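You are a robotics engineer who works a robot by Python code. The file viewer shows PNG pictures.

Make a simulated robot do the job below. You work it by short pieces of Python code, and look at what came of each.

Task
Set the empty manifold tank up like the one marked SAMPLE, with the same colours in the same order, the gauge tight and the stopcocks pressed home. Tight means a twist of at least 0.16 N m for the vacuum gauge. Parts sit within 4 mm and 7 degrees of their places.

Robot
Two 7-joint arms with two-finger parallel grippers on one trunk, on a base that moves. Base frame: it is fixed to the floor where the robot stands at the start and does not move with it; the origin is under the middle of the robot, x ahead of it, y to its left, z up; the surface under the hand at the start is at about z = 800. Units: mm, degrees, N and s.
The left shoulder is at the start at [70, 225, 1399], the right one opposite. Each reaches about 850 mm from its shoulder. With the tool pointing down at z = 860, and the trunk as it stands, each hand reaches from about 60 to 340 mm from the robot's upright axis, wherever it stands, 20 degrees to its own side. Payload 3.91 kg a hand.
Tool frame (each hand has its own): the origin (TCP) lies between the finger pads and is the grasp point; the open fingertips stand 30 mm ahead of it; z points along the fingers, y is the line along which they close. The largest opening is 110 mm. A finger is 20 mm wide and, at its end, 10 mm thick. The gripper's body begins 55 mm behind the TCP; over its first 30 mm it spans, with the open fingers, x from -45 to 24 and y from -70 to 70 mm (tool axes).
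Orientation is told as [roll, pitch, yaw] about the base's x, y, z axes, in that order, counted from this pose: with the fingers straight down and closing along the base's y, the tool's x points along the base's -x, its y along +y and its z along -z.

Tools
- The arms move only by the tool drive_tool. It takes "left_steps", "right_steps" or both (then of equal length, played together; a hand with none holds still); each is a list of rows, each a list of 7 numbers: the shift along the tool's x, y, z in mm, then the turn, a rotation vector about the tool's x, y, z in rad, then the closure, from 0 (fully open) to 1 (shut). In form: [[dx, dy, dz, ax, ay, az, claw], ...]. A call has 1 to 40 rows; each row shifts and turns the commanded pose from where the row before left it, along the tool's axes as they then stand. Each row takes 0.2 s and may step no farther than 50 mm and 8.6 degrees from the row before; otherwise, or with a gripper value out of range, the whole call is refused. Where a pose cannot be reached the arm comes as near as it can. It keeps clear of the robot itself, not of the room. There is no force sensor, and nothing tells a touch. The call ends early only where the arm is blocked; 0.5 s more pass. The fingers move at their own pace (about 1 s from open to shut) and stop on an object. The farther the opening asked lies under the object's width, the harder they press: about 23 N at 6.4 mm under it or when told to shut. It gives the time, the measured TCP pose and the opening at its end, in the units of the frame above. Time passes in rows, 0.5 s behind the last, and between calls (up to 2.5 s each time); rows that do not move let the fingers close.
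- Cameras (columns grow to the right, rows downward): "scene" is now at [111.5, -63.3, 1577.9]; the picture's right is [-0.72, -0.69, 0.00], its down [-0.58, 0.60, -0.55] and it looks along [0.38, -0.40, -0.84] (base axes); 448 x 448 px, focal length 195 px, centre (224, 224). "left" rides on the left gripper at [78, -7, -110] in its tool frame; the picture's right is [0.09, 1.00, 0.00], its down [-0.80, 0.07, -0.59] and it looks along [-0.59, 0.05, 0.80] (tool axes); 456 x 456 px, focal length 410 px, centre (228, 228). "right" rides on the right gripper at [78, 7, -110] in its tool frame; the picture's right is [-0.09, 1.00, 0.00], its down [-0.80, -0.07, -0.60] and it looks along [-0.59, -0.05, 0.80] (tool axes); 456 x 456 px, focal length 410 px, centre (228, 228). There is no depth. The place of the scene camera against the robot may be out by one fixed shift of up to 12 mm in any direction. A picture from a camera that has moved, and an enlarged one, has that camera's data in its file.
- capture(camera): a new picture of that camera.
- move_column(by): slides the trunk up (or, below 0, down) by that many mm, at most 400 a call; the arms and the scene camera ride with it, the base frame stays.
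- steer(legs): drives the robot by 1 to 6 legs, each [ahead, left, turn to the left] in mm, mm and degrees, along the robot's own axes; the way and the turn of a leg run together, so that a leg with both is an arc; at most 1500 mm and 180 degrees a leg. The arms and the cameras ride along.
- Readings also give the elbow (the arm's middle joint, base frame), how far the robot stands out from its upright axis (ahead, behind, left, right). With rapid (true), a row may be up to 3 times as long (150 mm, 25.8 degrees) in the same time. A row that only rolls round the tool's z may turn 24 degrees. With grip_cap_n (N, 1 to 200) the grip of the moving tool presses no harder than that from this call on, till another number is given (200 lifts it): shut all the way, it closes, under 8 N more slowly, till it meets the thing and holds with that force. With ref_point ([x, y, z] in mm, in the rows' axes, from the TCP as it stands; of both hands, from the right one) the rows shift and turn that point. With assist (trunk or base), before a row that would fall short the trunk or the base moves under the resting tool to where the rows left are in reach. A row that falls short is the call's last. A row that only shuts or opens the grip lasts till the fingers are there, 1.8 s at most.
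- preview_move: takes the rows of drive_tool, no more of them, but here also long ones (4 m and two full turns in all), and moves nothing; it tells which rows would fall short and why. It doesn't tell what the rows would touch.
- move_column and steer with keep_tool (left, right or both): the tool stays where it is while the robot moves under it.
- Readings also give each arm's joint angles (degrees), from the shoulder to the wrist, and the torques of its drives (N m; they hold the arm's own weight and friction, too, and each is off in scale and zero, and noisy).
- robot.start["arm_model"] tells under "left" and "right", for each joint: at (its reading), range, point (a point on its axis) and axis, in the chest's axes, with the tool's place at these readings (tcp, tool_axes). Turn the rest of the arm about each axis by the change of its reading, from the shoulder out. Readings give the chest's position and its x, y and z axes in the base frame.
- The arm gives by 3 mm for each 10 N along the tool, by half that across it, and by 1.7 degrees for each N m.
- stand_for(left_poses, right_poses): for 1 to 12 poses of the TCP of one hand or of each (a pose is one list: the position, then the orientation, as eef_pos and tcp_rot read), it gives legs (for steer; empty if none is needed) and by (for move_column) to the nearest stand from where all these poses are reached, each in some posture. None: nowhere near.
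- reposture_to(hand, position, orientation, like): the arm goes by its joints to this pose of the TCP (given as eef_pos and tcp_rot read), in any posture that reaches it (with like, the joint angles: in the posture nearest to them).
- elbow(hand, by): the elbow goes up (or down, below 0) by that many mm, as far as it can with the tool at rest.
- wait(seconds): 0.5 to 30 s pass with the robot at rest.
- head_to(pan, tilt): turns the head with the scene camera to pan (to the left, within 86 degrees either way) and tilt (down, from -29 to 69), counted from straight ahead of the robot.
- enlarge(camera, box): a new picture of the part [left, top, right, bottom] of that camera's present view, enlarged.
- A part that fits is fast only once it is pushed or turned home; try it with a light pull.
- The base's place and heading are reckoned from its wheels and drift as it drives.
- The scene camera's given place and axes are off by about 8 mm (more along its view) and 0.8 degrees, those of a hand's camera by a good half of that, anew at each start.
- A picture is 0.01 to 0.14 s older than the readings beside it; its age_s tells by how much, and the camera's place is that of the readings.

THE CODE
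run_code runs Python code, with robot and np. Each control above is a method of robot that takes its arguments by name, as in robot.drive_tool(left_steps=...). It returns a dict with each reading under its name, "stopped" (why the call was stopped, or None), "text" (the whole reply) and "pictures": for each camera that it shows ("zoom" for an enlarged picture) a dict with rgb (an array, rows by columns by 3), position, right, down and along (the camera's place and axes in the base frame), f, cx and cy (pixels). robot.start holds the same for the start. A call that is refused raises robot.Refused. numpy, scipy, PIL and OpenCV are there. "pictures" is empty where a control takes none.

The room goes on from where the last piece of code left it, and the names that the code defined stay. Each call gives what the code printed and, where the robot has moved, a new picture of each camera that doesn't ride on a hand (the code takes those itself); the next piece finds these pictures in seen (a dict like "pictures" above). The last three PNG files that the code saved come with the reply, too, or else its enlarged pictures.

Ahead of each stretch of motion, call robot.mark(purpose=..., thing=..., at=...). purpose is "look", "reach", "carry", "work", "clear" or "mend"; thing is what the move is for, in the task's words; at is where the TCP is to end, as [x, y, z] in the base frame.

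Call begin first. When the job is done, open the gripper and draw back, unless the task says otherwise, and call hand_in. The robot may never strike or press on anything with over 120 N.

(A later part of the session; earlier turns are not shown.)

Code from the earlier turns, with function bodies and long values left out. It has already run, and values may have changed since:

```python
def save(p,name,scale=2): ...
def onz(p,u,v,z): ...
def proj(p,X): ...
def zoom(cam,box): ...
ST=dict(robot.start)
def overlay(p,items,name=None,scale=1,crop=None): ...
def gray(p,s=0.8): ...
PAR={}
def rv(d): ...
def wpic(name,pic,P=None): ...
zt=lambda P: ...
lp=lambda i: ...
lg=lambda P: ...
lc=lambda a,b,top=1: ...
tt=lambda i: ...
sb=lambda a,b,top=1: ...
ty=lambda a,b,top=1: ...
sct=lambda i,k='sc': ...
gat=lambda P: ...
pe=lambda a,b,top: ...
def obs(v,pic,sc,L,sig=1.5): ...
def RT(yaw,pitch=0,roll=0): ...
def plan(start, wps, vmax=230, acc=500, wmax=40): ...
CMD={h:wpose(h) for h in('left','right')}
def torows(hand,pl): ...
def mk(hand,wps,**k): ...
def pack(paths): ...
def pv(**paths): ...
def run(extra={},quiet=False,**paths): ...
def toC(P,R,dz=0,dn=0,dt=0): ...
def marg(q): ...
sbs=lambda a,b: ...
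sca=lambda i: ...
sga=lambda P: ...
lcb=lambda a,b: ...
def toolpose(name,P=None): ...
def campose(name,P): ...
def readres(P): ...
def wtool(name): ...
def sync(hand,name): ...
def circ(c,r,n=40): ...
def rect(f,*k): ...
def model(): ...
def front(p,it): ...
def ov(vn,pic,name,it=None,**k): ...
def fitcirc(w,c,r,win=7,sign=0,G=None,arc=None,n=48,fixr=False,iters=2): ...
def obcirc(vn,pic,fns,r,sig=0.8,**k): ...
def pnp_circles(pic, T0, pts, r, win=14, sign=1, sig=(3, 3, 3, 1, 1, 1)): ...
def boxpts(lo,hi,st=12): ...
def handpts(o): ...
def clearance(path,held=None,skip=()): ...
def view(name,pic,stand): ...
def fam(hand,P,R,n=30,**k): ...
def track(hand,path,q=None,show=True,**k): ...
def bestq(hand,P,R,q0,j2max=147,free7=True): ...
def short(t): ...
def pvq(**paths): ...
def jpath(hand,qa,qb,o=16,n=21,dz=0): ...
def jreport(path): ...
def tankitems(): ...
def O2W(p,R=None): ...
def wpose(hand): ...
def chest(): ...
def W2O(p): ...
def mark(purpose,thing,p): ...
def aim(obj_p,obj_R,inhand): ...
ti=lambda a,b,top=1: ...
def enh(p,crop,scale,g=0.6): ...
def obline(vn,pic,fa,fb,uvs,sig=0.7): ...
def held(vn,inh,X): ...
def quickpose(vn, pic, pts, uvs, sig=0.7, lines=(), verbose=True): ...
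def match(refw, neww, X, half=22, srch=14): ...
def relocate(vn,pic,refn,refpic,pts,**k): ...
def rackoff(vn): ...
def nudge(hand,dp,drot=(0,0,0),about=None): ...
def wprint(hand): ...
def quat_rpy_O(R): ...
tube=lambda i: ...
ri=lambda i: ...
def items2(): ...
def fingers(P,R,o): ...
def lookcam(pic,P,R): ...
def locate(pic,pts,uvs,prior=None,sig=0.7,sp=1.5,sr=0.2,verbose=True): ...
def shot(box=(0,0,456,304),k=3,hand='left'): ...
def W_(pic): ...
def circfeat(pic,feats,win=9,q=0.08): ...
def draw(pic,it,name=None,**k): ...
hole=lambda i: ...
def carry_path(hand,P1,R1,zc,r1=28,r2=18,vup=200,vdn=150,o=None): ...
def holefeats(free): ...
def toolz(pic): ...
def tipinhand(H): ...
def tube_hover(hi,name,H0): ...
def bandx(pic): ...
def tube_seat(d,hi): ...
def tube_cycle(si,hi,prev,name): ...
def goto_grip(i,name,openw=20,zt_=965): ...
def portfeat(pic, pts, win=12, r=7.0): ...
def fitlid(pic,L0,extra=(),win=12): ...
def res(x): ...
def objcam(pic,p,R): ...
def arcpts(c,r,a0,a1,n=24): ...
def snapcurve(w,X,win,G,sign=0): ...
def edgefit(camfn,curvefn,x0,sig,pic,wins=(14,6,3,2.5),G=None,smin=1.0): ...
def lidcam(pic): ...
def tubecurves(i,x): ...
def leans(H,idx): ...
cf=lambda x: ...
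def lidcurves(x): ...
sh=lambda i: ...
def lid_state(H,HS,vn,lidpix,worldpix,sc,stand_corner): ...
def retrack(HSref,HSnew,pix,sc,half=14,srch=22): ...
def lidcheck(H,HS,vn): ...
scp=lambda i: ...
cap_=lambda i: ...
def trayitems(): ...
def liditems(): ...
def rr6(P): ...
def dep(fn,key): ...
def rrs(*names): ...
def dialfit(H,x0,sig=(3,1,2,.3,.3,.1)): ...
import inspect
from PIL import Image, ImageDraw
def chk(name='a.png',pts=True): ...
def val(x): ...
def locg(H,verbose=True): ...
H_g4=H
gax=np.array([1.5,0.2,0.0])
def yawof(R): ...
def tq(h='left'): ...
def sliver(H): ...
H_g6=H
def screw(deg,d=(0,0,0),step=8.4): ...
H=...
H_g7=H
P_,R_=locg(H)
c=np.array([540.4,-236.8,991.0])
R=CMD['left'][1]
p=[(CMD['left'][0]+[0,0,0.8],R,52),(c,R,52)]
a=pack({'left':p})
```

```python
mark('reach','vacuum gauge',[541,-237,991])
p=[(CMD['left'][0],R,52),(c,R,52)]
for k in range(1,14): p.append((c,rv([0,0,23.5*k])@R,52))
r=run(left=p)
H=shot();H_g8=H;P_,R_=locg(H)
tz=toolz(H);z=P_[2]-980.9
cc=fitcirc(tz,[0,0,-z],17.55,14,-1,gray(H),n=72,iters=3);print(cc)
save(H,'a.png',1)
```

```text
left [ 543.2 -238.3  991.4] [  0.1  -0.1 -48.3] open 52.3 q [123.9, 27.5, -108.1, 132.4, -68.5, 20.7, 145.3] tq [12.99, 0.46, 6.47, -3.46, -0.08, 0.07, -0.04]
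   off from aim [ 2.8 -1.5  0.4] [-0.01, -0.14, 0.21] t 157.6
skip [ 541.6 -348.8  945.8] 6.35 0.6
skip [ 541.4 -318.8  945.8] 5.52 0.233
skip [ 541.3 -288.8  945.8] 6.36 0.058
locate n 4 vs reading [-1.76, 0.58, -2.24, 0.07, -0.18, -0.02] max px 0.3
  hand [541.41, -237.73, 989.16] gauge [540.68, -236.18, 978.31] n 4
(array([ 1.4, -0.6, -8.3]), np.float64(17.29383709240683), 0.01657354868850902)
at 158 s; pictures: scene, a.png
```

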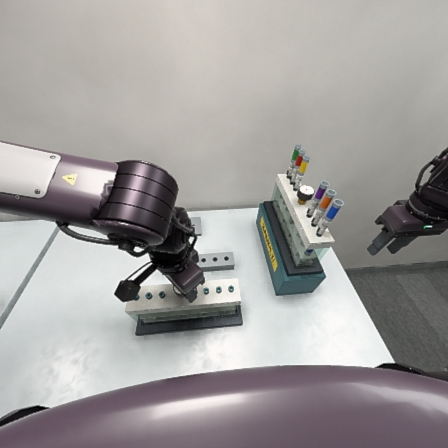

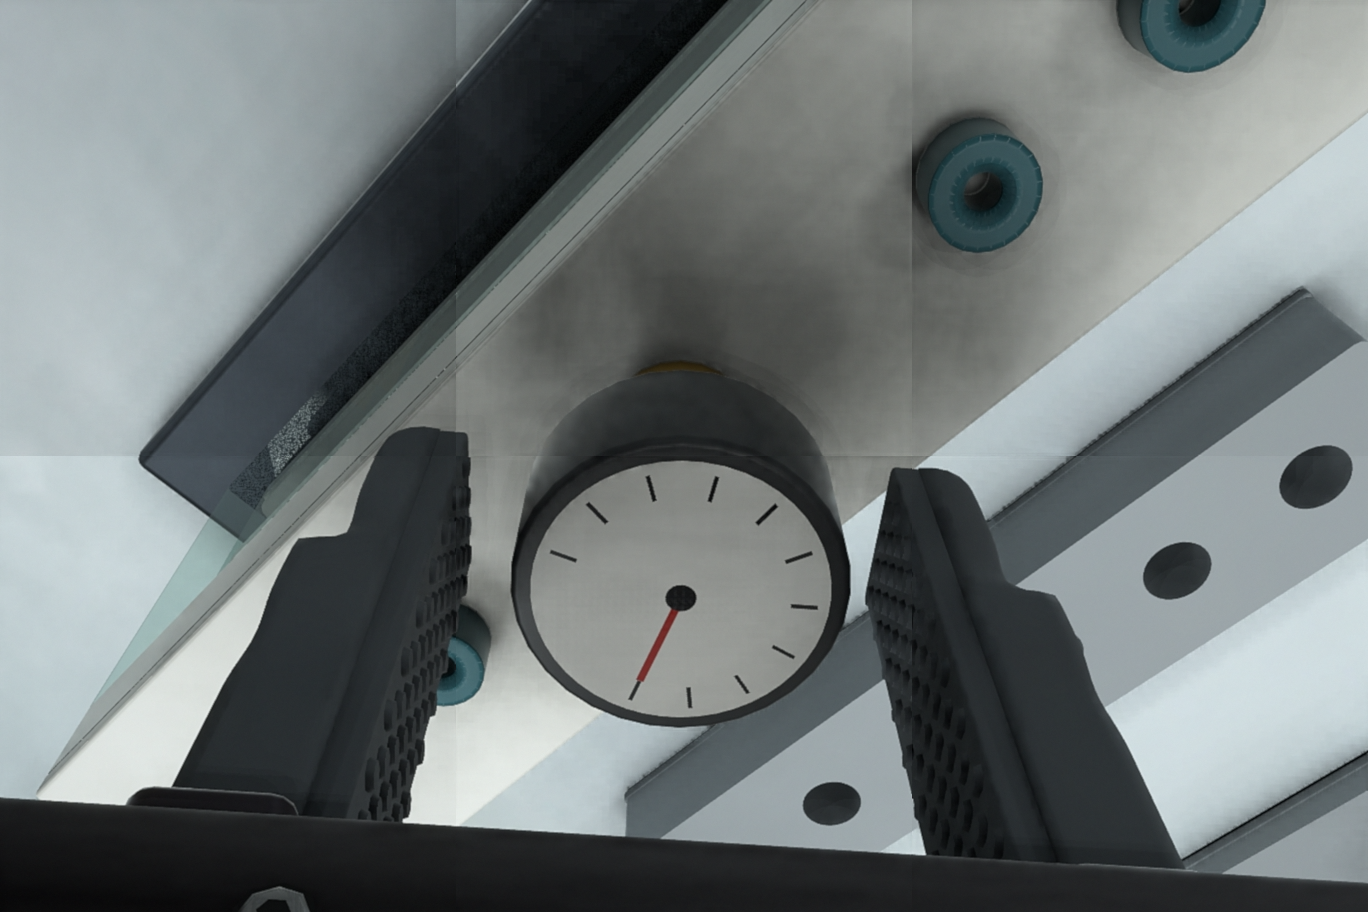

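```python
mark('work','vacuum gauge',[541,-237,990])
gax=np.array([0.,0.,0.])
r=run(left=[(*CMD['left'],0)],extra=dict(grip_cap_n=11))
def needle(H):
    a=H['rgb'][440:740,510:860].astype(float);m=(a[...,0]>1.6*a[...,1]+8)&(a[...,0]>1.6*a[...,2]+8)
    ys,xs=np.nonzero(m);tz=toolz(H);X=np.array([onz(tz,x+510,y+440,-10)[:2] for x,y in zip(xs[::4],ys[::4])])
    u=np.linalg.svd(X-X.mean(0))[2][0];u*=np.sign(u@X.mean(0));return round(float(np.degrees(np.arctan2(u[1],u[0]))),1)
H=shot();print('needle',needle(H_g8),needle(H))
tot=0
for k in range(4):
    r=run(left=screw(45,step=15));tot+=45
    H=shot();t7=ST['left_joint torques'][6];nd=needle(H);print(tot,'t7',t7,'needle',nd)
    if abs(t7)>0.13 or r['stopped']: break
H_g9=H;save(H,'a.png',1)
```

```text
left [ 543.6 -238.1  991.2] [  0.    0.1 -48.3] open 38.5 q [123.7, 27.8, -108.2, 132.3, -68.5, 20.6, 145.0] tq [11.77, 0.36, 5.9, -2.88, 0.17, 0.07, 0.0]
   off from aim [ 3.2 -1.3  0.2] [0.07, 0.07, 0.21] t 159.5
needle 161.9 162.0
left [ 542.  -241.3  991.9] [ -0.2   0.1 -93.6] open 38.5 q [125.9, 26.8, -110.4, 132.6, -66.0, 21.3, 100.6] tq [13.09, 0.97, 6.72, -3.23, -0.21, -0.27, 0.01]
   off from aim [ 1.6 -4.5  0.9] [0.11, 0.19, -0.09] t 160.7
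code123:7: RuntimeWarning: Mean of empty slice.
  u=np.linalg.svd(X-X.mean(0))[2][0];u*=np.sign(u@X.mean(0));return round(float(np.degrees(np.arctan2(u[1],u[0]))),1)
numpy/_core/_methods.py:144: RuntimeWarning: invalid value encountered in scalar divide
  ret = ret.dtype.type(ret / rcount)
Traceback (most recent call last):
  File "code123", line 12, in <module>
    H=shot();t7=ST['left_joint torques'][6];nd=needle(H);print(tot,'t7',t7,'needle',nd)
                                               ~~~~~~^^^
  File "code123", line 7, in needle
    u=np.linalg.svd(X-X.mean(0))[2][0];u*=np.sign(u@X.mean(0));return round(float(np.degrees(np.arctan2(u[1],u[0]))),1)
      ~~~~~~~~~~~~~^^^^^^^^^^^^^
numpy.linalg.LinAlgError: 1-dimensional array given. Array must be at least two-dimensional
at 161 s; pictures: scene, 642_zoom.png, 643_zoom.png, 644_zoom.png
```

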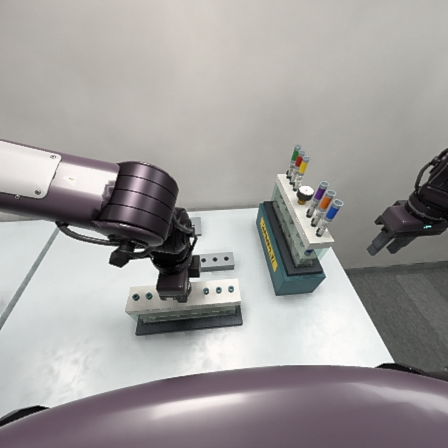

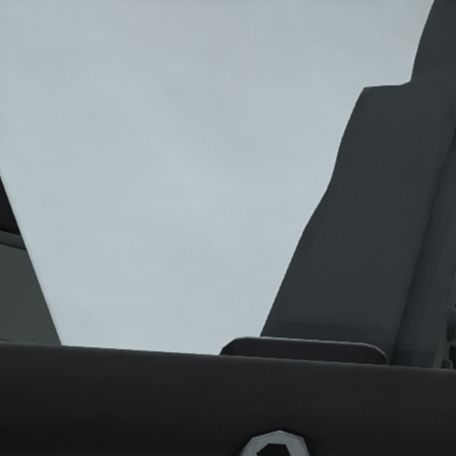

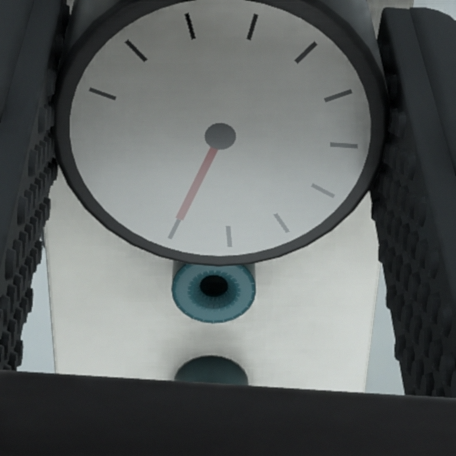

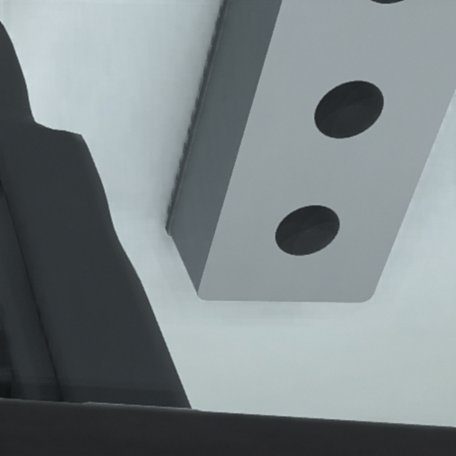

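```python
def needle(H):
    a=H['rgb'][440:740,510:860].astype(float);s=a[...,0]-0.5*(a[...,1]+a[...,2]);m=s>max(8,0.5*np.percentile(s,99.9))
    ys,xs=np.nonzero(m)
    if len(xs)<20: return None
    tz=toolz(H);X=np.array([onz(tz,x+510,y+440,-10)[:2] for x,y in zip(xs[::3],ys[::3])])
    u=np.linalg.svd(X-X.mean(0),full_matrices=False)[2][0];u*=np.sign(u@X.mean(0));return round(float(np.degrees(np.arctan2(u[1],u[0]))),1)
print(needle(H_g8),needle(H))
for k in range(5):
    st=45 if k<2 else 30
    r=run(left=screw(st,step=15));tot+=st
    H=shot();t7=ST['left_joint torques'][6];nd=needle(H);print(tot,'t7',t7,'needle',nd)
    if abs(t7)>0.13 or r['stopped'] or (nd is not None and abs(nd-162)>3): break
H_g9=H;save(H,'a.png',1)
```

```text
162.0 162.7
left [ 541.3 -239.2  992.3] [  -0.4    0.1 -138.7] open 38.5 q [129.4, 25.4, -113.9, 132.7, -62.1, 22.3, 56.1] tq [13.78, 0.59, 6.77, -5.32, 0.13, -0.88, -0.08]
   off from aim [ 0.9 -2.4  1.3] [0.37, 0.19, -0.19] t 161.8
90 t7 -0.08 needle 162.2
left [ 543.3 -237.7  992. ] [  0.   -0.1 176.3] open 38.5 q [133.3, 24.3, -117.4, 133.1, -57.8, 23.4, 11.9] tq [12.52, 0.21, 6.82, -5.06, 0.88, -0.94, -0.1]
   off from aim [ 2.9 -0.9  1. ] [0.01, 0.1, -0.19] t 162.9
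135 t7 -0.1 needle 162.8
left [ 541.8 -237.7  992.9] [ -0.3  -0.2 146.4] open 38.5 q [135.8, 23.4, -119.3, 133.5, -55.4, 24.4, -17.3] tq [12.77, 0.71, 7.21, -4.88, 0.93, -0.62, -0.09]
   off from aim [ 1.4 -0.9  1.9] [0.36, 0.0, -0.09] t 163.7
165 t7 -0.09 needle 162.8
left [ 542.8 -237.6  991.1] [ -0.1  -0.1 116.1] open 38.5 q [138.0, 22.4, -121.5, 134.0, -52.5, 24.6, -46.8] tq [12.88, 1.93, 6.62, -4.74, 0.96, -0.41, -0.07]
   off from aim [ 2.4 -0.8  0.1] [0.13, -0.05, -0.39] t 164.5
195 t7 -0.07 needle 162.5
left [ 542.  -236.7  992.4] [ 0.  -0.3 86.4] open 38.5 q [140.5, 20.8, -123.8, 134.0, -49.4, 25.4, -75.8] tq [11.47, 2.06, 6.52, -4.97, 1.26, -0.5, -0.07]
   off from aim [1.6 0.1 1.4] [0.3, -0.02, -0.09] t 165.3
225 t7 -0.07 needle 162.5
at 165 s; pictures: scene, a.png
```

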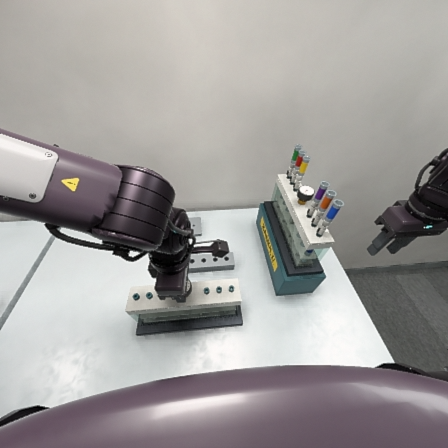

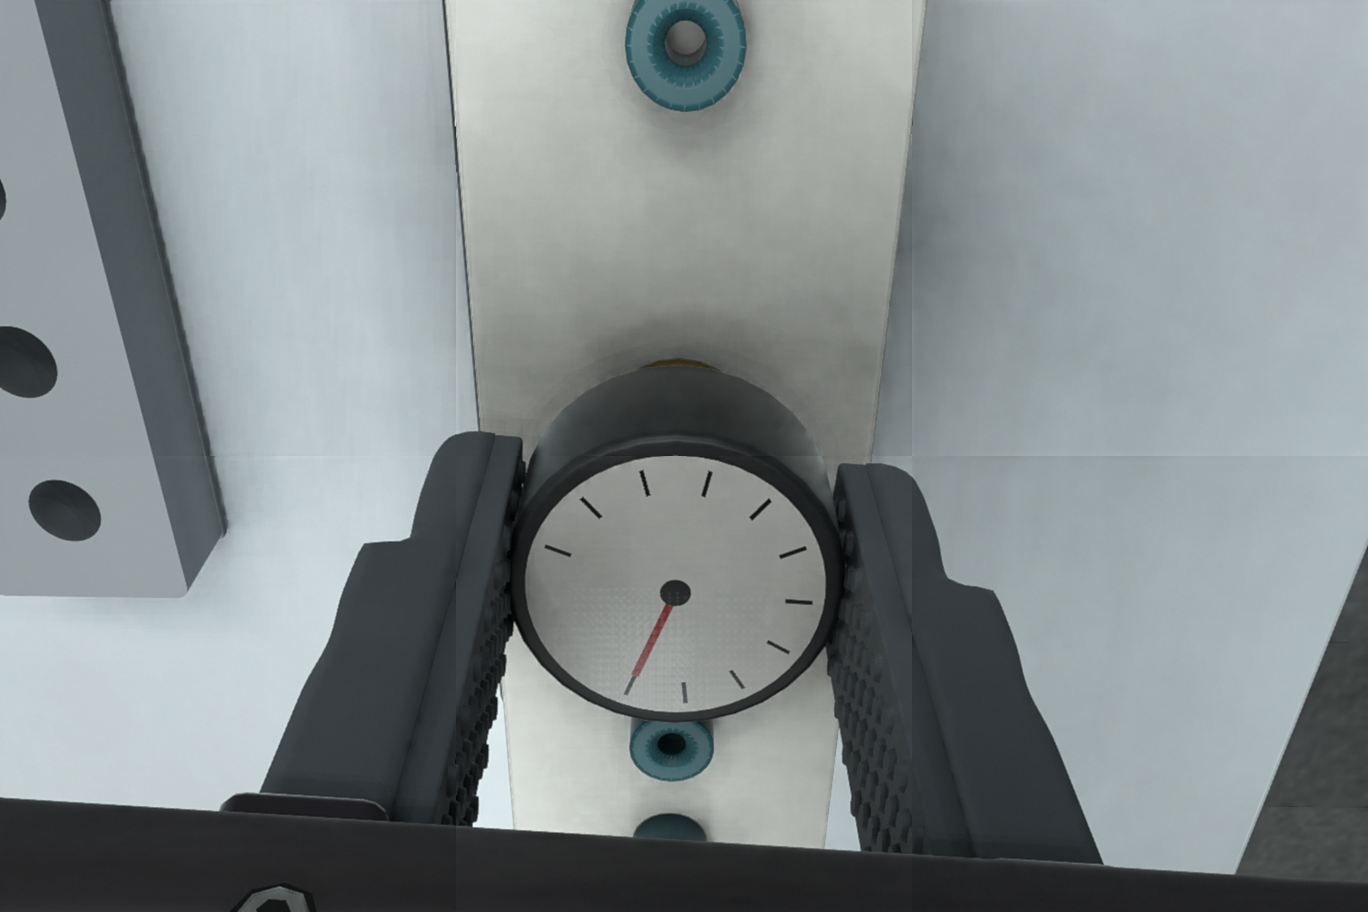

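```python
for k in range(3):
    st=27
    r=run(left=screw(st,step=15));tot+=st
    H=shot();t7=ST['left_joint torques'][6];nd=needle(H);print(tot,'t7',t7,'needle',nd)
    if abs(t7)>0.15 or r['stopped'] or (nd is not None and abs(nd-162)>3): break
H_g10=H;save(H,'a.png',1)
def gh(H):
    P,U=portfeat(H,[lp(i)(PAR) for i in range(6)],win=18)
    locate(H,P,U,verbose=False,sig=0.2)
    P,U=portfeat(H,[lp(i)(PAR) for i in range(6)],win=6)
    locate(H,P,U,verbose=True,sig=0.2);P_,R_=H['w'];tz=toolz(H);G=gray(H);z=10.5
    for it in range(3):
        c,r,q=fitcirc(tz,[0.8,0,-z],17.53,10,-1,G,n=72,iters=3);z+=(17.53-r)/0.143
    g=np.array([c[0],-c[1],-c[2]]);g2=P_+R_@g;print('   in hand',g.round(2).tolist(),'W',g2.round(2).tolist(),'dist from port line',round(float(np.hypot(g2[0]-541,g2[2]-945.8)),2))
for h in (H_g4,H_g6,H_g7,H_g9,H_g10): gh(h)
```

```text
left [ 543.2 -237.2  991.6] [ 0.2 -0.1 59.5] open 38.5 q [142.5, 19.5, -126.0, 134.1, -46.3, 25.8, -102.3] tq [12.4, 2.14, 6.51, -5.07, 1.12, -0.32, -0.07]
   off from aim [ 2.8 -0.4  0.6] [0.19, 0.12, 0.01] t 166.2
252 t7 -0.07 needle 162.4
left [ 543.  -237.7  991.5] [ 0.1 -0.3 32.6] open 38.5 q [144.2, 18.4, -127.4, 134.3, -44.1, 26.1, -128.3] tq [11.66, 1.6, 5.41, -4.95, 0.69, 0.05, -0.06]
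   off from aim [ 2.6 -0.9  0.5] [0.25, -0.2, 0.11] t 166.9
279 t7 -0.06 needle 162.7
left [ 543.7 -237.3  991.6] [-0.1 -0.1  5.3] open 38.5 q [146.5, 16.7, -129.7, 134.5, -40.3, 26.5, -154.8] tq [10.96, 1.44, 5.58, -5.29, 0.64, -0.02, 0.0]
   off from aim [ 3.3 -0.5  0.6] [-0.09, -0.11, -0.19] t 167.7
306 t7 0.0 needle 162.7
numpy/_core/fromnumeric.py:3860: RuntimeWarning: Mean of empty slice.
  return _methods._mean(a, axis=axis, dtype=dtype,
skip [ 541.3 -288.8  945.8] 4.74 0.099
skip [ 541.4 -318.8  945.8] 7.37 0.211
skip [ 541.3 -288.8  945.8] 6.07 0.06
locate n 1 vs reading [-1.63, 1.35, -0.47, 0.01, 0.02, 0.02] max px 0.0
   in hand [1.62, 0.21, 10.8] W [540.95, -236.97, 983.23] dist from port line 37.43
locate n 4 vs reading [-0.44, 0.41, -0.27, -0.03, 0.01, 0.5] max px 0.0
   in hand [1.57, 0.16, 10.74] W [540.98, -236.91, 981.79] dist from port line 35.99
locate n 4 vs reading [-1.56, 0.28, -0.75, 0.02, 0.02, 0.29] max px 0.0
   in hand [1.56, 0.18, 10.68] W [541.18, -236.87, 981.16] dist from port line 35.36
skip [ 540.6 -155.1  945.8] 6.76 0.34
skip [ 540.6 -155.1  945.8] 6.51 0.188
locate n 2 vs reading [-0.72, 0.43, -2.07, -0.04, 0.01, -0.04] max px 0.0
   in hand [0.68, 0.02, 10.44] W [541.23, -236.84, 979.89] dist from port line 34.09
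locate n 4 vs reading [-2.14, 0.36, -1.21, 0.01, 0.02, 0.15] max px 0.1
   in hand [0.79, 0.1, 10.29] W [540.81, -236.96, 980.1] dist from port line 34.3
at 168 s; pictures: scene, a.png
```

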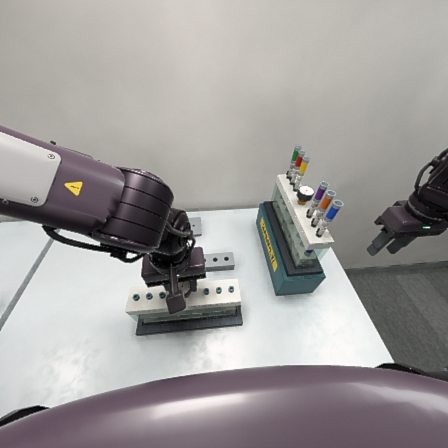

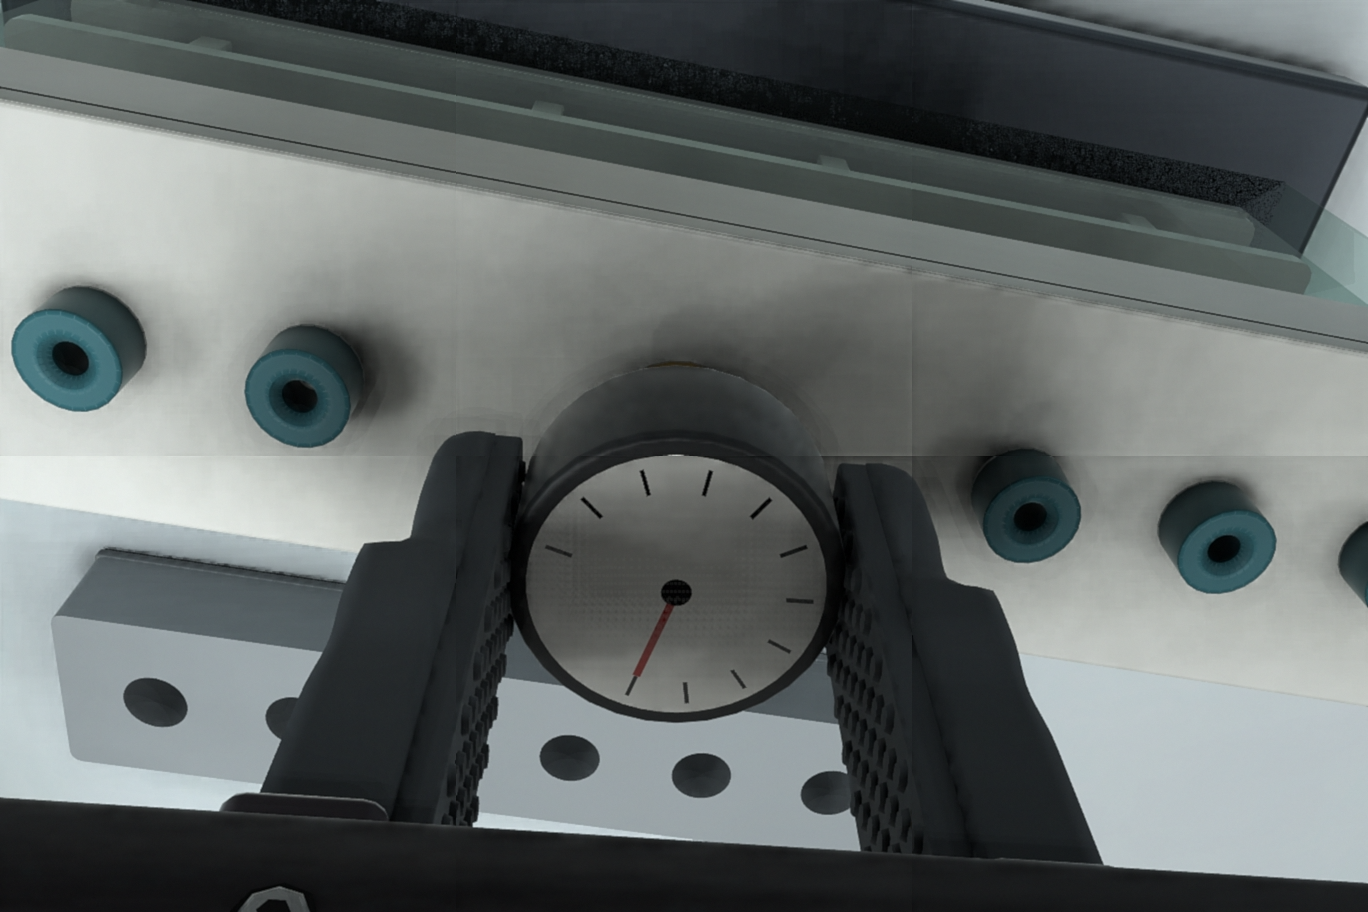

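```python
mark('reach','vacuum gauge',[541,-237,990])
c,R=CMD['left'];c2=c+[0,0,-0.6]
p=[(c,R,52)]
for k in range(1,14): p.append((c,rv([0,0,23.5*k])@R,52))
r=run(left=p,extra=dict(grip_cap_n=11))
mark('work','vacuum gauge',[541,-237,990])
r=run(left=[(*CMD['left'],0)],extra=dict(grip_cap_n=11))
H=shot();nd0=needle(H);print('needle',nd0)
tot=0
for st in (45,30,25,25,25):
    r=run(left=screw(st,step=15));tot+=st
    H=shot();t7=ST['left_joint torques'][6];nd=needle(H);print(tot,'t7',t7,'needle',nd)
    if abs(t7)>0.15 or r['stopped'] or (nd is not None and abs((nd-nd0+180)%360-180)>3): break
H_g11=H;save(H,'a.png',1)
```

```text
left [ 542.4 -238.3  993.2] [  0.   -0.3 -48.9] open 51.5 q [122.6, 28.1, -107.5, 132.5, -69.4, 19.7, 144.3] tq [13.04, 0.38, 6.33, -2.62, 0.08, 0.11, -0.03]
   off from aim [ 2.  -1.5  2.2] [-0.23, -0.2, 0.11] t 171.3
left [ 542.5 -238.3  993.2] [ -0.2  -0.1 -48.9] open 38.9 q [123.8, 28.0, -108.2, 132.5, -68.5, 20.7, 144.4] tq [12.86, 0.02, 6.55, -2.87, -0.15, 0.0, 0.02]
   off from aim [ 2.1 -1.5  2.2] [-0.21, 0.09, 0.11] t 172.8
needle -143.5
left [ 542.1 -238.4  993. ] [ -0.1  -0.1 -93.9] open 38.9 q [126.0, 27.2, -110.6, 132.7, -65.8, 21.2, 99.9] tq [13.64, 0.15, 6.52, -3.47, -0.23, -0.34, -0.03]
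   off from aim [ 1.7 -1.6  2. ] [-0.09, 0.11, 0.11] t 173.8
45 t7 -0.03 needle -142.9
left [ 541.9 -238.2  993.1] [  -0.5   -0.3 -124.3] open 38.9 q [128.3, 26.4, -112.6, 132.6, -63.6, 22.4, 69.9] tq [12.97, 0.85, 6.24, -4.51, -0.28, -0.52, -0.1]
   off from aim [ 1.5 -1.4  2.1] [0.03, 0.58, -0.29] t 174.7
75 t7 -0.1 needle -143.3
left [ 542.9 -238.4  992.2] [  -0.3   -0.1 -149.1] open 38.9 q [130.0, 25.5, -114.3, 132.8, -61.6, 22.6, 45.7] tq [13.37, 0.84, 6.71, -4.74, 0.18, -0.73, -0.01]
   off from aim [ 2.5 -1.6  1.2] [0.21, 0.24, -0.09] t 175.6
100 t7 -0.01 needle -143.3
left [ 543.2 -236.5  992.4] [  -0.1   -0.2 -173.9] open 38.9 q [131.9, 24.8, -116.2, 133.0, -59.4, 23.1, 21.2] tq [13.43, 0.28, 6.4, -5.0, 0.06, -0.68, -0.07]
   off from aim [2.8 0.3 1.4] [0.08, 0.21, 0.11] t 176.3
125 t7 -0.07 needle -143.7
left [ 543.5 -236.1  992.4] [  0.2  -0.4 160.9] open 38.9 q [133.9, 24.4, -118.1, 133.1, -57.1, 23.8, -3.8] tq [12.71, 1.57, 6.64, -5.34, 0.57, -0.71, -0.03]
   off from aim [3.1 0.7 1.4] [-0.06, 0.44, -0.09] t 177.1
150 t7 -0.03 needle -143.3
at 177 s; pictures: scene, a.png
```

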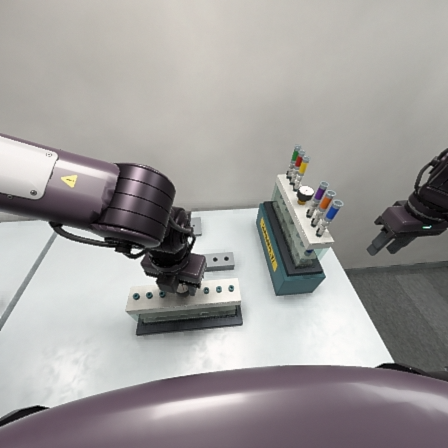

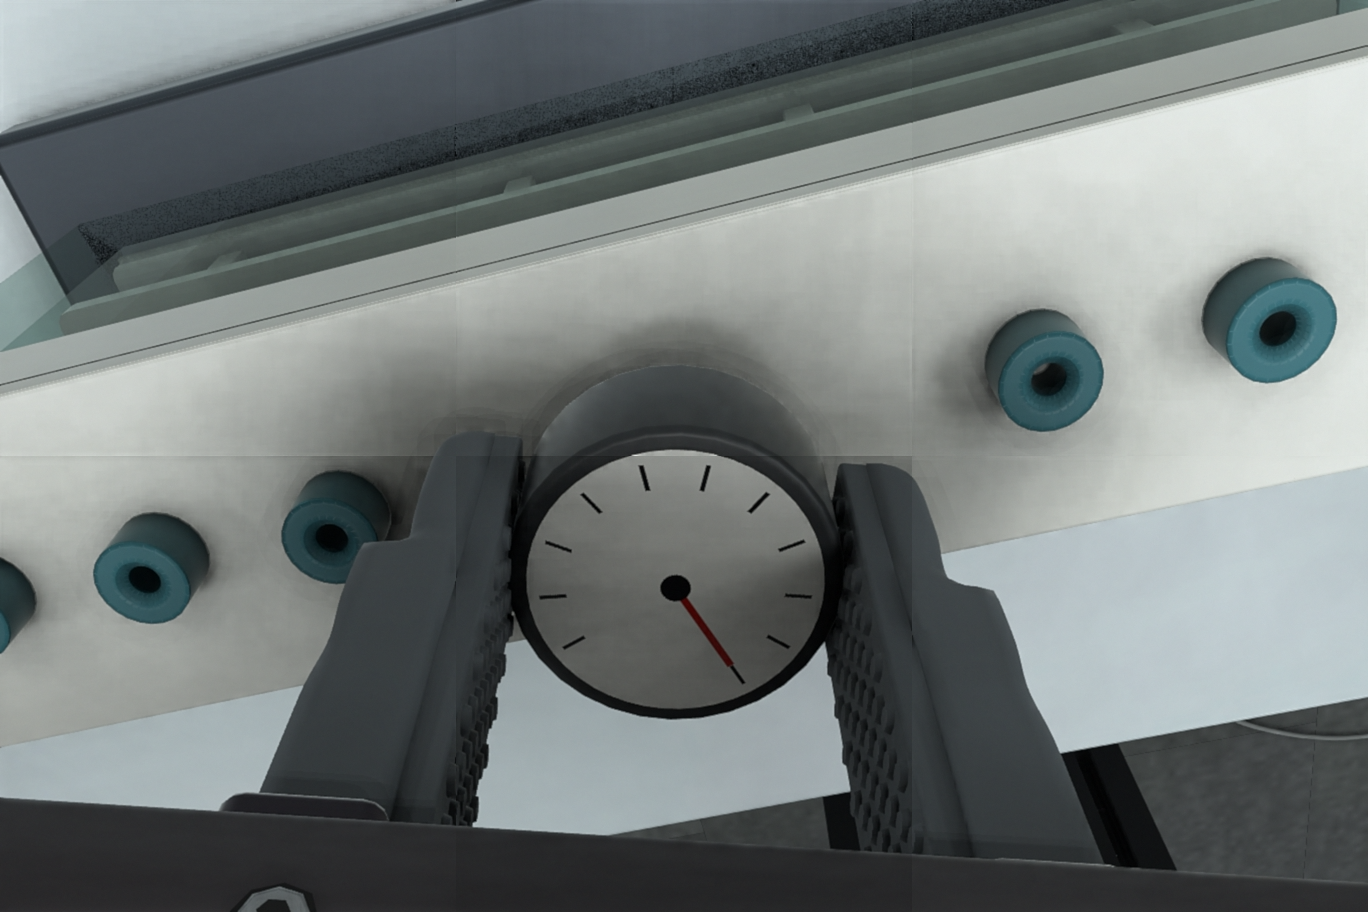

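```python
gh(H)
for st in (31,31,31,31,31):
    r=run(left=screw(st,step=16));tot+=st
    H=shot();t7=ST['left_joint torques'][6];nd=needle(H);print(tot,'t7',t7,'needle',nd)
    if abs(t7)>0.15 or r['stopped'] or (nd is not None and abs((nd-nd0+180)%360-180)>3): break
H_g12=H;save(H,'a.png',1);gh(H)
```

```text
locate n 4 vs reading [-1.81, -0.61, -1.38, -0.13, 0.02, 0.85] max px 0.2
   in hand [1.04, -0.0, 10.81] W [542.6, -237.03, 980.2] dist from port line 34.44
left [ 543.  -236.5  990.9] [  0.3   0.  130.1] open 38.9 q [136.4, 23.5, -120.3, 133.5, -54.2, 24.5, -33.8] tq [13.28, 1.15, 6.38, -5.26, 0.45, -1.02, -0.06]
   off from aim [ 2.6  0.3 -0.1] [-0.19, 0.23, 0.11] t 177.8
181 t7 -0.06 needle -143.3
left [ 542.7 -236.6  990.5] [ 0.  -0.4 99. ] open 38.9 q [138.8, 21.5, -122.4, 133.7, -51.4, 25.1, -63.7] tq [12.72, 1.06, 6.82, -5.3, 1.13, -0.59, -0.04]
   off from aim [ 2.3  0.2 -0.5] [0.4, 0.06, 0.01] t 178.6
212 t7 -0.04 needle -143.0
left [ 542.6 -237.6  992.1] [-0.1 -0.3 67.9] open 38.9 q [141.4, 20.2, -124.6, 134.1, -48.1, 25.5, -93.9] tq [11.98, 1.9, 6.39, -4.48, 1.27, -0.18, -0.04]
   off from aim [ 2.2 -0.8  1.1] [0.24, -0.21, -0.09] t 179.3
243 t7 -0.04 needle -143.1
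left [ 543.1 -238.   992.4] [ 0.1  0.2 36.8] open 38.9 q [143.9, 18.7, -127.3, 134.1, -44.2, 26.4, -124.4] tq [11.56, 1.68, 6.06, -5.32, 0.84, -0.35, -0.04]
   off from aim [ 2.7 -1.2  1.4] [-0.04, 0.22, -0.19] t 180.2
274 t7 -0.04 needle -143.0
left [ 540.8 -237.1  991.7] [-0.   0.1  6. ] open 38.9 q [146.7, 17.0, -129.3, 134.7, -40.7, 27.0, -153.8] tq [11.78, 1.69, 5.48, -4.29, 0.42, 0.05, 0.01]
   off from aim [ 0.4 -0.3  0.7] [-0.01, 0.1, 0.01] t 181.7
305 t7 0.01 needle -143.1
locate n 4 vs reading [0.13, 0.12, -0.97, -0.2, -0.0, -0.02] max px 0.1
   in hand [0.3, 0.05, 11.67] W [540.58, -236.98, 979.06] dist from port line 33.26
at 182 s; pictures: scene, a.png
```

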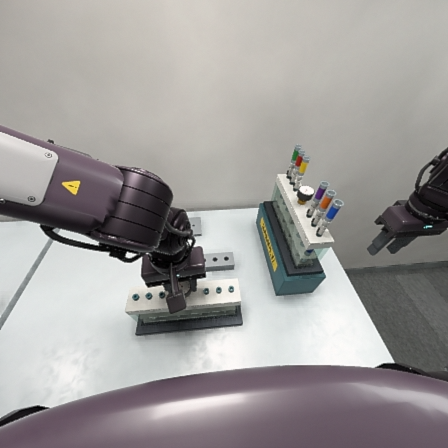

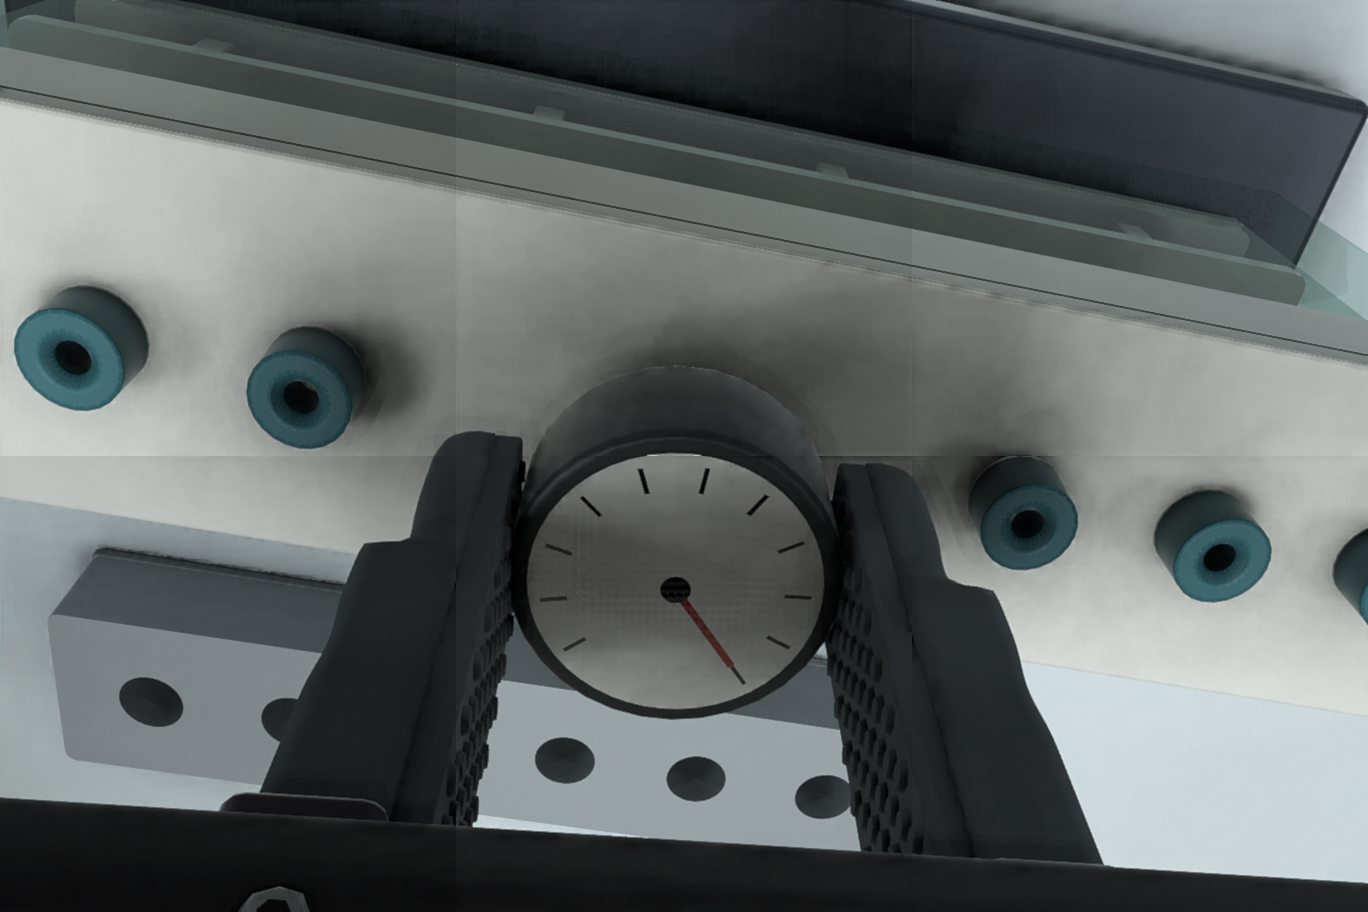

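```python
a=robot.capture(camera='right')['pictures']['right'];save(a,'a.png',2)
z=zoom('scene',(150,270,210,330));save(z,'b.png',2)
z=zoom('scene',(285,175,335,225));save(z,'c.png',2)
```

```text
at 182 s; pictures: a.png, b.png, c.png
```

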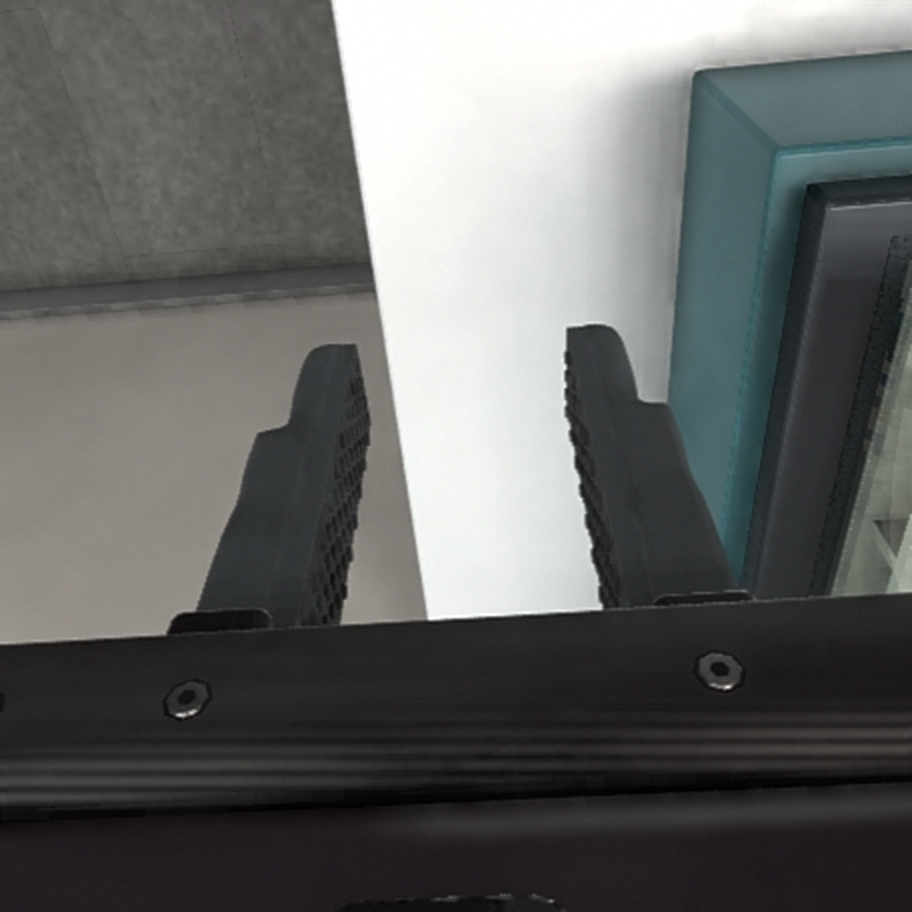

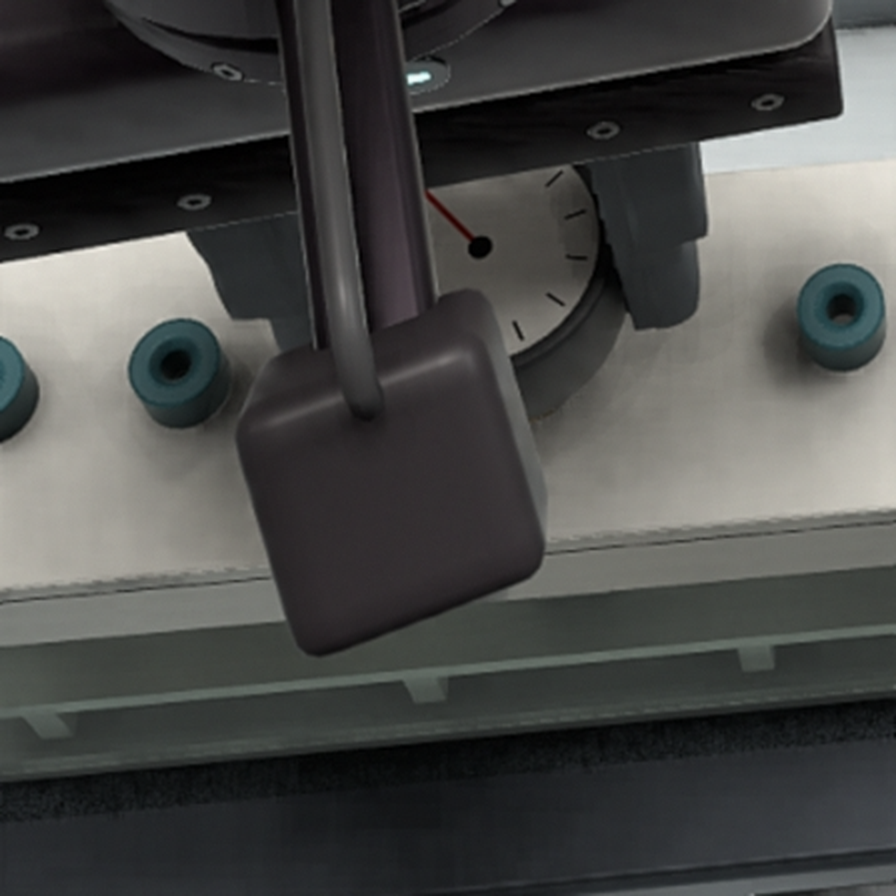

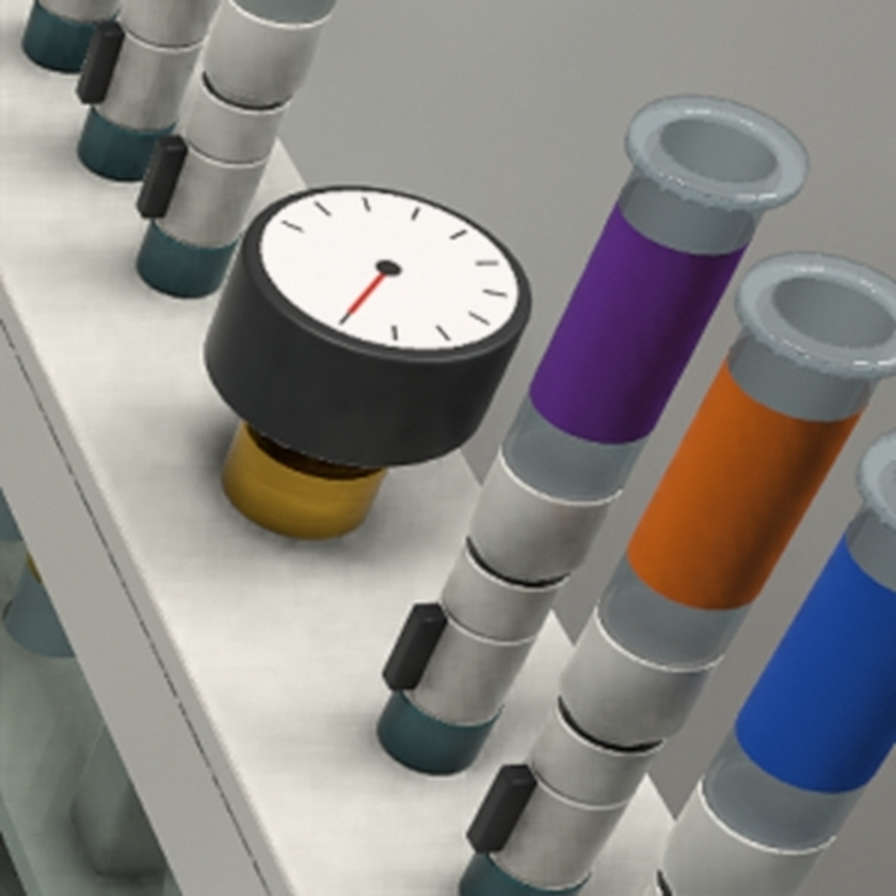

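```python
zs=z
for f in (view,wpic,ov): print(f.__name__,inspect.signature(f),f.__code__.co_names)
print({k:(v if k!='rgb' else v.shape) for k,v in zs.items()})
try:
    w=wpic('S18',zs)
except Exception as e: print(e)
print(w['position'])
G=gray(zs);s=zs['rgb'].shape[0]/896
zl=799.1+243.7
cb=onz(w,302*s,480*s,zl);print(cb)
cd=onz(w,388*s,268*s,zl+44);print(cd)
```

```text
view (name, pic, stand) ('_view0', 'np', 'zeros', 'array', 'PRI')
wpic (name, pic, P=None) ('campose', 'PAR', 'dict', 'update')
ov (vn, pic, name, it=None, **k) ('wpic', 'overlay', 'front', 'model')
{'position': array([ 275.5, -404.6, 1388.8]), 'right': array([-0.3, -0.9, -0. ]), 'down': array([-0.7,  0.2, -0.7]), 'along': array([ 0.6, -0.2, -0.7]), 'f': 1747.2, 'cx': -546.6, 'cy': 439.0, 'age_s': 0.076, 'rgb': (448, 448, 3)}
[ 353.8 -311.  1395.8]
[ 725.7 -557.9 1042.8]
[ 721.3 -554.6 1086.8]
at 182 s; pictures: none, as the robot has not moved
```

```python
def fitc(w,c,r,win,sign,arc):
    return fitcirc(w,c,r,win,sign,G,arc=arc,iters=4)
dv=np.array([721.6,-554.4])-w['position'][:2];a0=np.degrees(np.arctan2(dv[1],dv[0]))+180
cb,rb,q=fitcirc(w,[721.6,-554.4,zl],11,8,1,G,arc=(a0-75,a0+75),iters=4);print(cb,rb,q)
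cb,_,q=fitcirc(w,cb,11,5,1,G,arc=(a0-75,a0+75),iters=4,fixr=True);print(cb,q)
for h in (42,43,44,45):
    print(h,fitcirc(w,[721.6,-554.4,zl+h],17.5,8,-1,G,iters=4))
overlay(w,[(arcpts(cb,11,0,360,60),(255,0,0)),(arcpts(cb+[0,0,12.1],11,0,360,60),(255,0,0)),(arcpts(cb+[0,0,43.3],17.53,0,360,60),(0,255,0))],'a.png') if False else None
im=Image.fromarray(zs['rgb']).resize((1344,1344),Image.LANCZOS);d=ImageDraw.Draw(im)
for X in (arcpts(cb,11,0,360,90),arcpts(cb+[0,0,12.1],11,0,360,90),arcpts(cb+[0,0,43.3],17.53,0,360,120)):
    for u in proj(w,X): d.ellipse([u[0]*3-1,u[1]*3-1,u[0]*3+1,u[1]*3+1],fill=(0,255,0))
im.crop((250,200,900,900)).save('a.png')
```

```text
[ 723.4 -555.9 1042.8] 10.76935824376973 0.04029923635649446
[ 723.6 -556.1 1042.8] 0.08850277766921533
42 (array([ 723.6, -556.2, 1084.8]), np.float64(17.473916661985694), 0.02242514320145439)
43 (array([ 722.5, -555.4, 1085.8]), np.float64(17.41766914119815), 0.02236421815434575)
44 (array([ 721.3, -554.6, 1086.8]), np.float64(17.362070199340984), 0.022220791043066512)
45 (array([ 720.1, -553.8, 1087.8]), np.float64(17.305529815811518), 0.022433650445512043)
at 182 s; pictures: a.png
```

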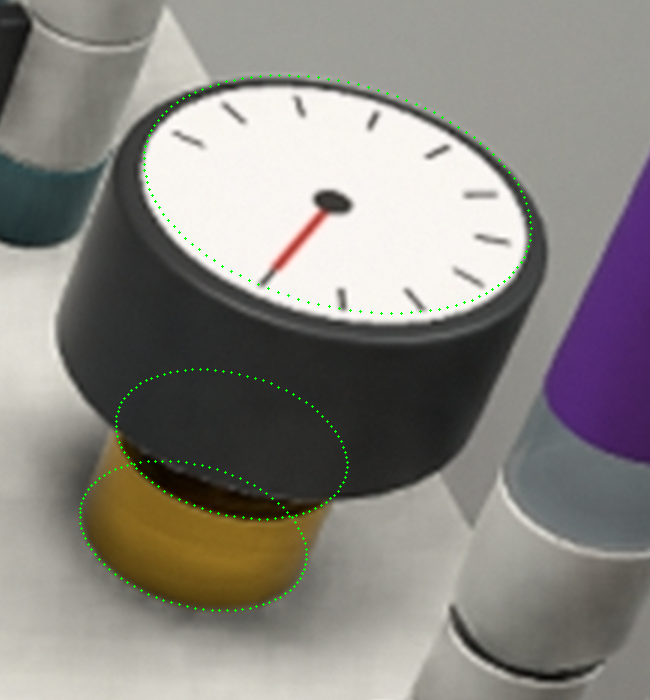

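```python
def stroke(steps,dz=0.0,cap=11):
    global H,tot,nd0
    mark('reach','vacuum gauge',[541,-237,990])
    c,R=CMD['left']
    p=[(c,R,52)]
    if dz: c=c+[0,0,dz];p.append((c,R,52))
    for k in range(1,14): p.append((c,rv([0,0,23.5*k])@R,52))
    r=run(left=p,extra=dict(grip_cap_n=cap))
    mark('work','vacuum gauge',[541,-237,c[2]])
    r=run(left=[(*CMD['left'],0)],extra=dict(grip_cap_n=cap))
    H=shot();nd0=needle(H);print('needle',nd0)
    tot=0
    for st in steps:
        r=run(left=screw(st,step=16));tot+=st
        H=shot();t7=ST['left_joint torques'][6];nd=needle(H);print(tot,'t7',t7,'needle',nd)
        if abs(t7)>0.15 or r['stopped'] or (nd is not None and nd0 is not None and abs((nd-nd0+180)%360-180)>3): break
stroke((48,48,48,32,32,32,32,32),dz=-1.0)
H_g13=H;save(H,'a.png',1);gh(H)
```

```text
left [ 541.3 -239.3  990. ] [  0.2  -0.1 -48.6] open 51.6 q [123.1, 27.6, -107.9, 132.6, -68.9, 19.9, 145.1] tq [12.15, 0.76, 6.33, -2.81, 0.04, -0.1, 0.02]
   off from aim [ 0.9 -2.5  0. ] [0.06, -0.22, -0.09] t 186.2
left [ 543.7 -240.3  990.4] [ -0.1   0.2 -48.5] open 38.9 q [123.0, 27.6, -107.9, 132.4, -69.0, 20.1, 145.0] tq [12.82, -0.59, 7.24, -2.84, 0.61, 0.29, 0.04]
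   off from aim [ 3.3 -3.5  0.4] [0.08, 0.21, 0.01] t 187.8
needle -88.7
left [ 541.9 -239.   991.3] [ -0.1   0.  -96.4] open 38.9 q [126.4, 26.7, -111.0, 132.8, -65.4, 21.1, 97.8] tq [12.66, 0.06, 6.51, -3.65, -0.14, -0.08, -0.05]
   off from aim [ 1.5 -2.2  1.3] [0.01, 0.1, 0.11] t 189.0
48 t7 -0.05 needle -88.7
left [ 541.6 -238.5  991.2] [  -0.1   -0.1 -144.5] open 38.9 q [129.3, 25.8, -113.8, 133.1, -62.1, 22.1, 50.4] tq [12.8, -0.13, 7.12, -3.88, 0.35, -0.28, 0.02]
   off from aim [ 1.2 -1.7  1.2] [0.02, 0.14, 0.01] t 190.0
96 t7 0.02 needle -88.6
left [ 540.9 -238.2  990.2] [  0.   -0.2 167.3] open 38.9 q [132.9, 24.3, -117.1, 133.4, -58.1, 23.2, 3.2] tq [12.23, 1.11, 7.3, -4.64, 1.21, -0.5, -0.09]
   off from aim [ 0.5 -1.4  0.2] [0.04, 0.2, -0.19] t 191.1
144 t7 -0.09 needle -88.6
left [ 543.8 -238.1  991. ] [  0.   -0.3 135.6] open 39.4 q [135.5, 23.3, -119.4, 133.4, -55.3, 24.1, -27.9] tq [13.0, 0.99, 6.76, -4.6, 0.37, -0.24, -0.16]
   off from aim [ 3.4 -1.3  1. ] [0.21, 0.21, 0.11] t 191.8
176 t7 -0.16 needle -82.1
skip [ 540.8 -185.   945.8] 6.58 0.464
skip [ 540.6 -155.1  945.8] 8.34 0.121
skip [ 540.5 -125.1  945.8] 6.26 0.56
skip [ 540.8 -185.   945.8] 6.51 0.198
skip [ 540.6 -155.1  945.8] 8.16 0.064
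skip [ 540.5 -125.1  945.8] 7.52 0.232
locate n 2 vs reading [-1.24, 0.09, 0.0, 0.16, 0.02, 0.66] max px 0.1
   in hand [2.31, -0.13, 4.73] W [544.35, -239.52, 986.26] dist from port line 40.6
at 192 s; pictures: scene, a.png
```

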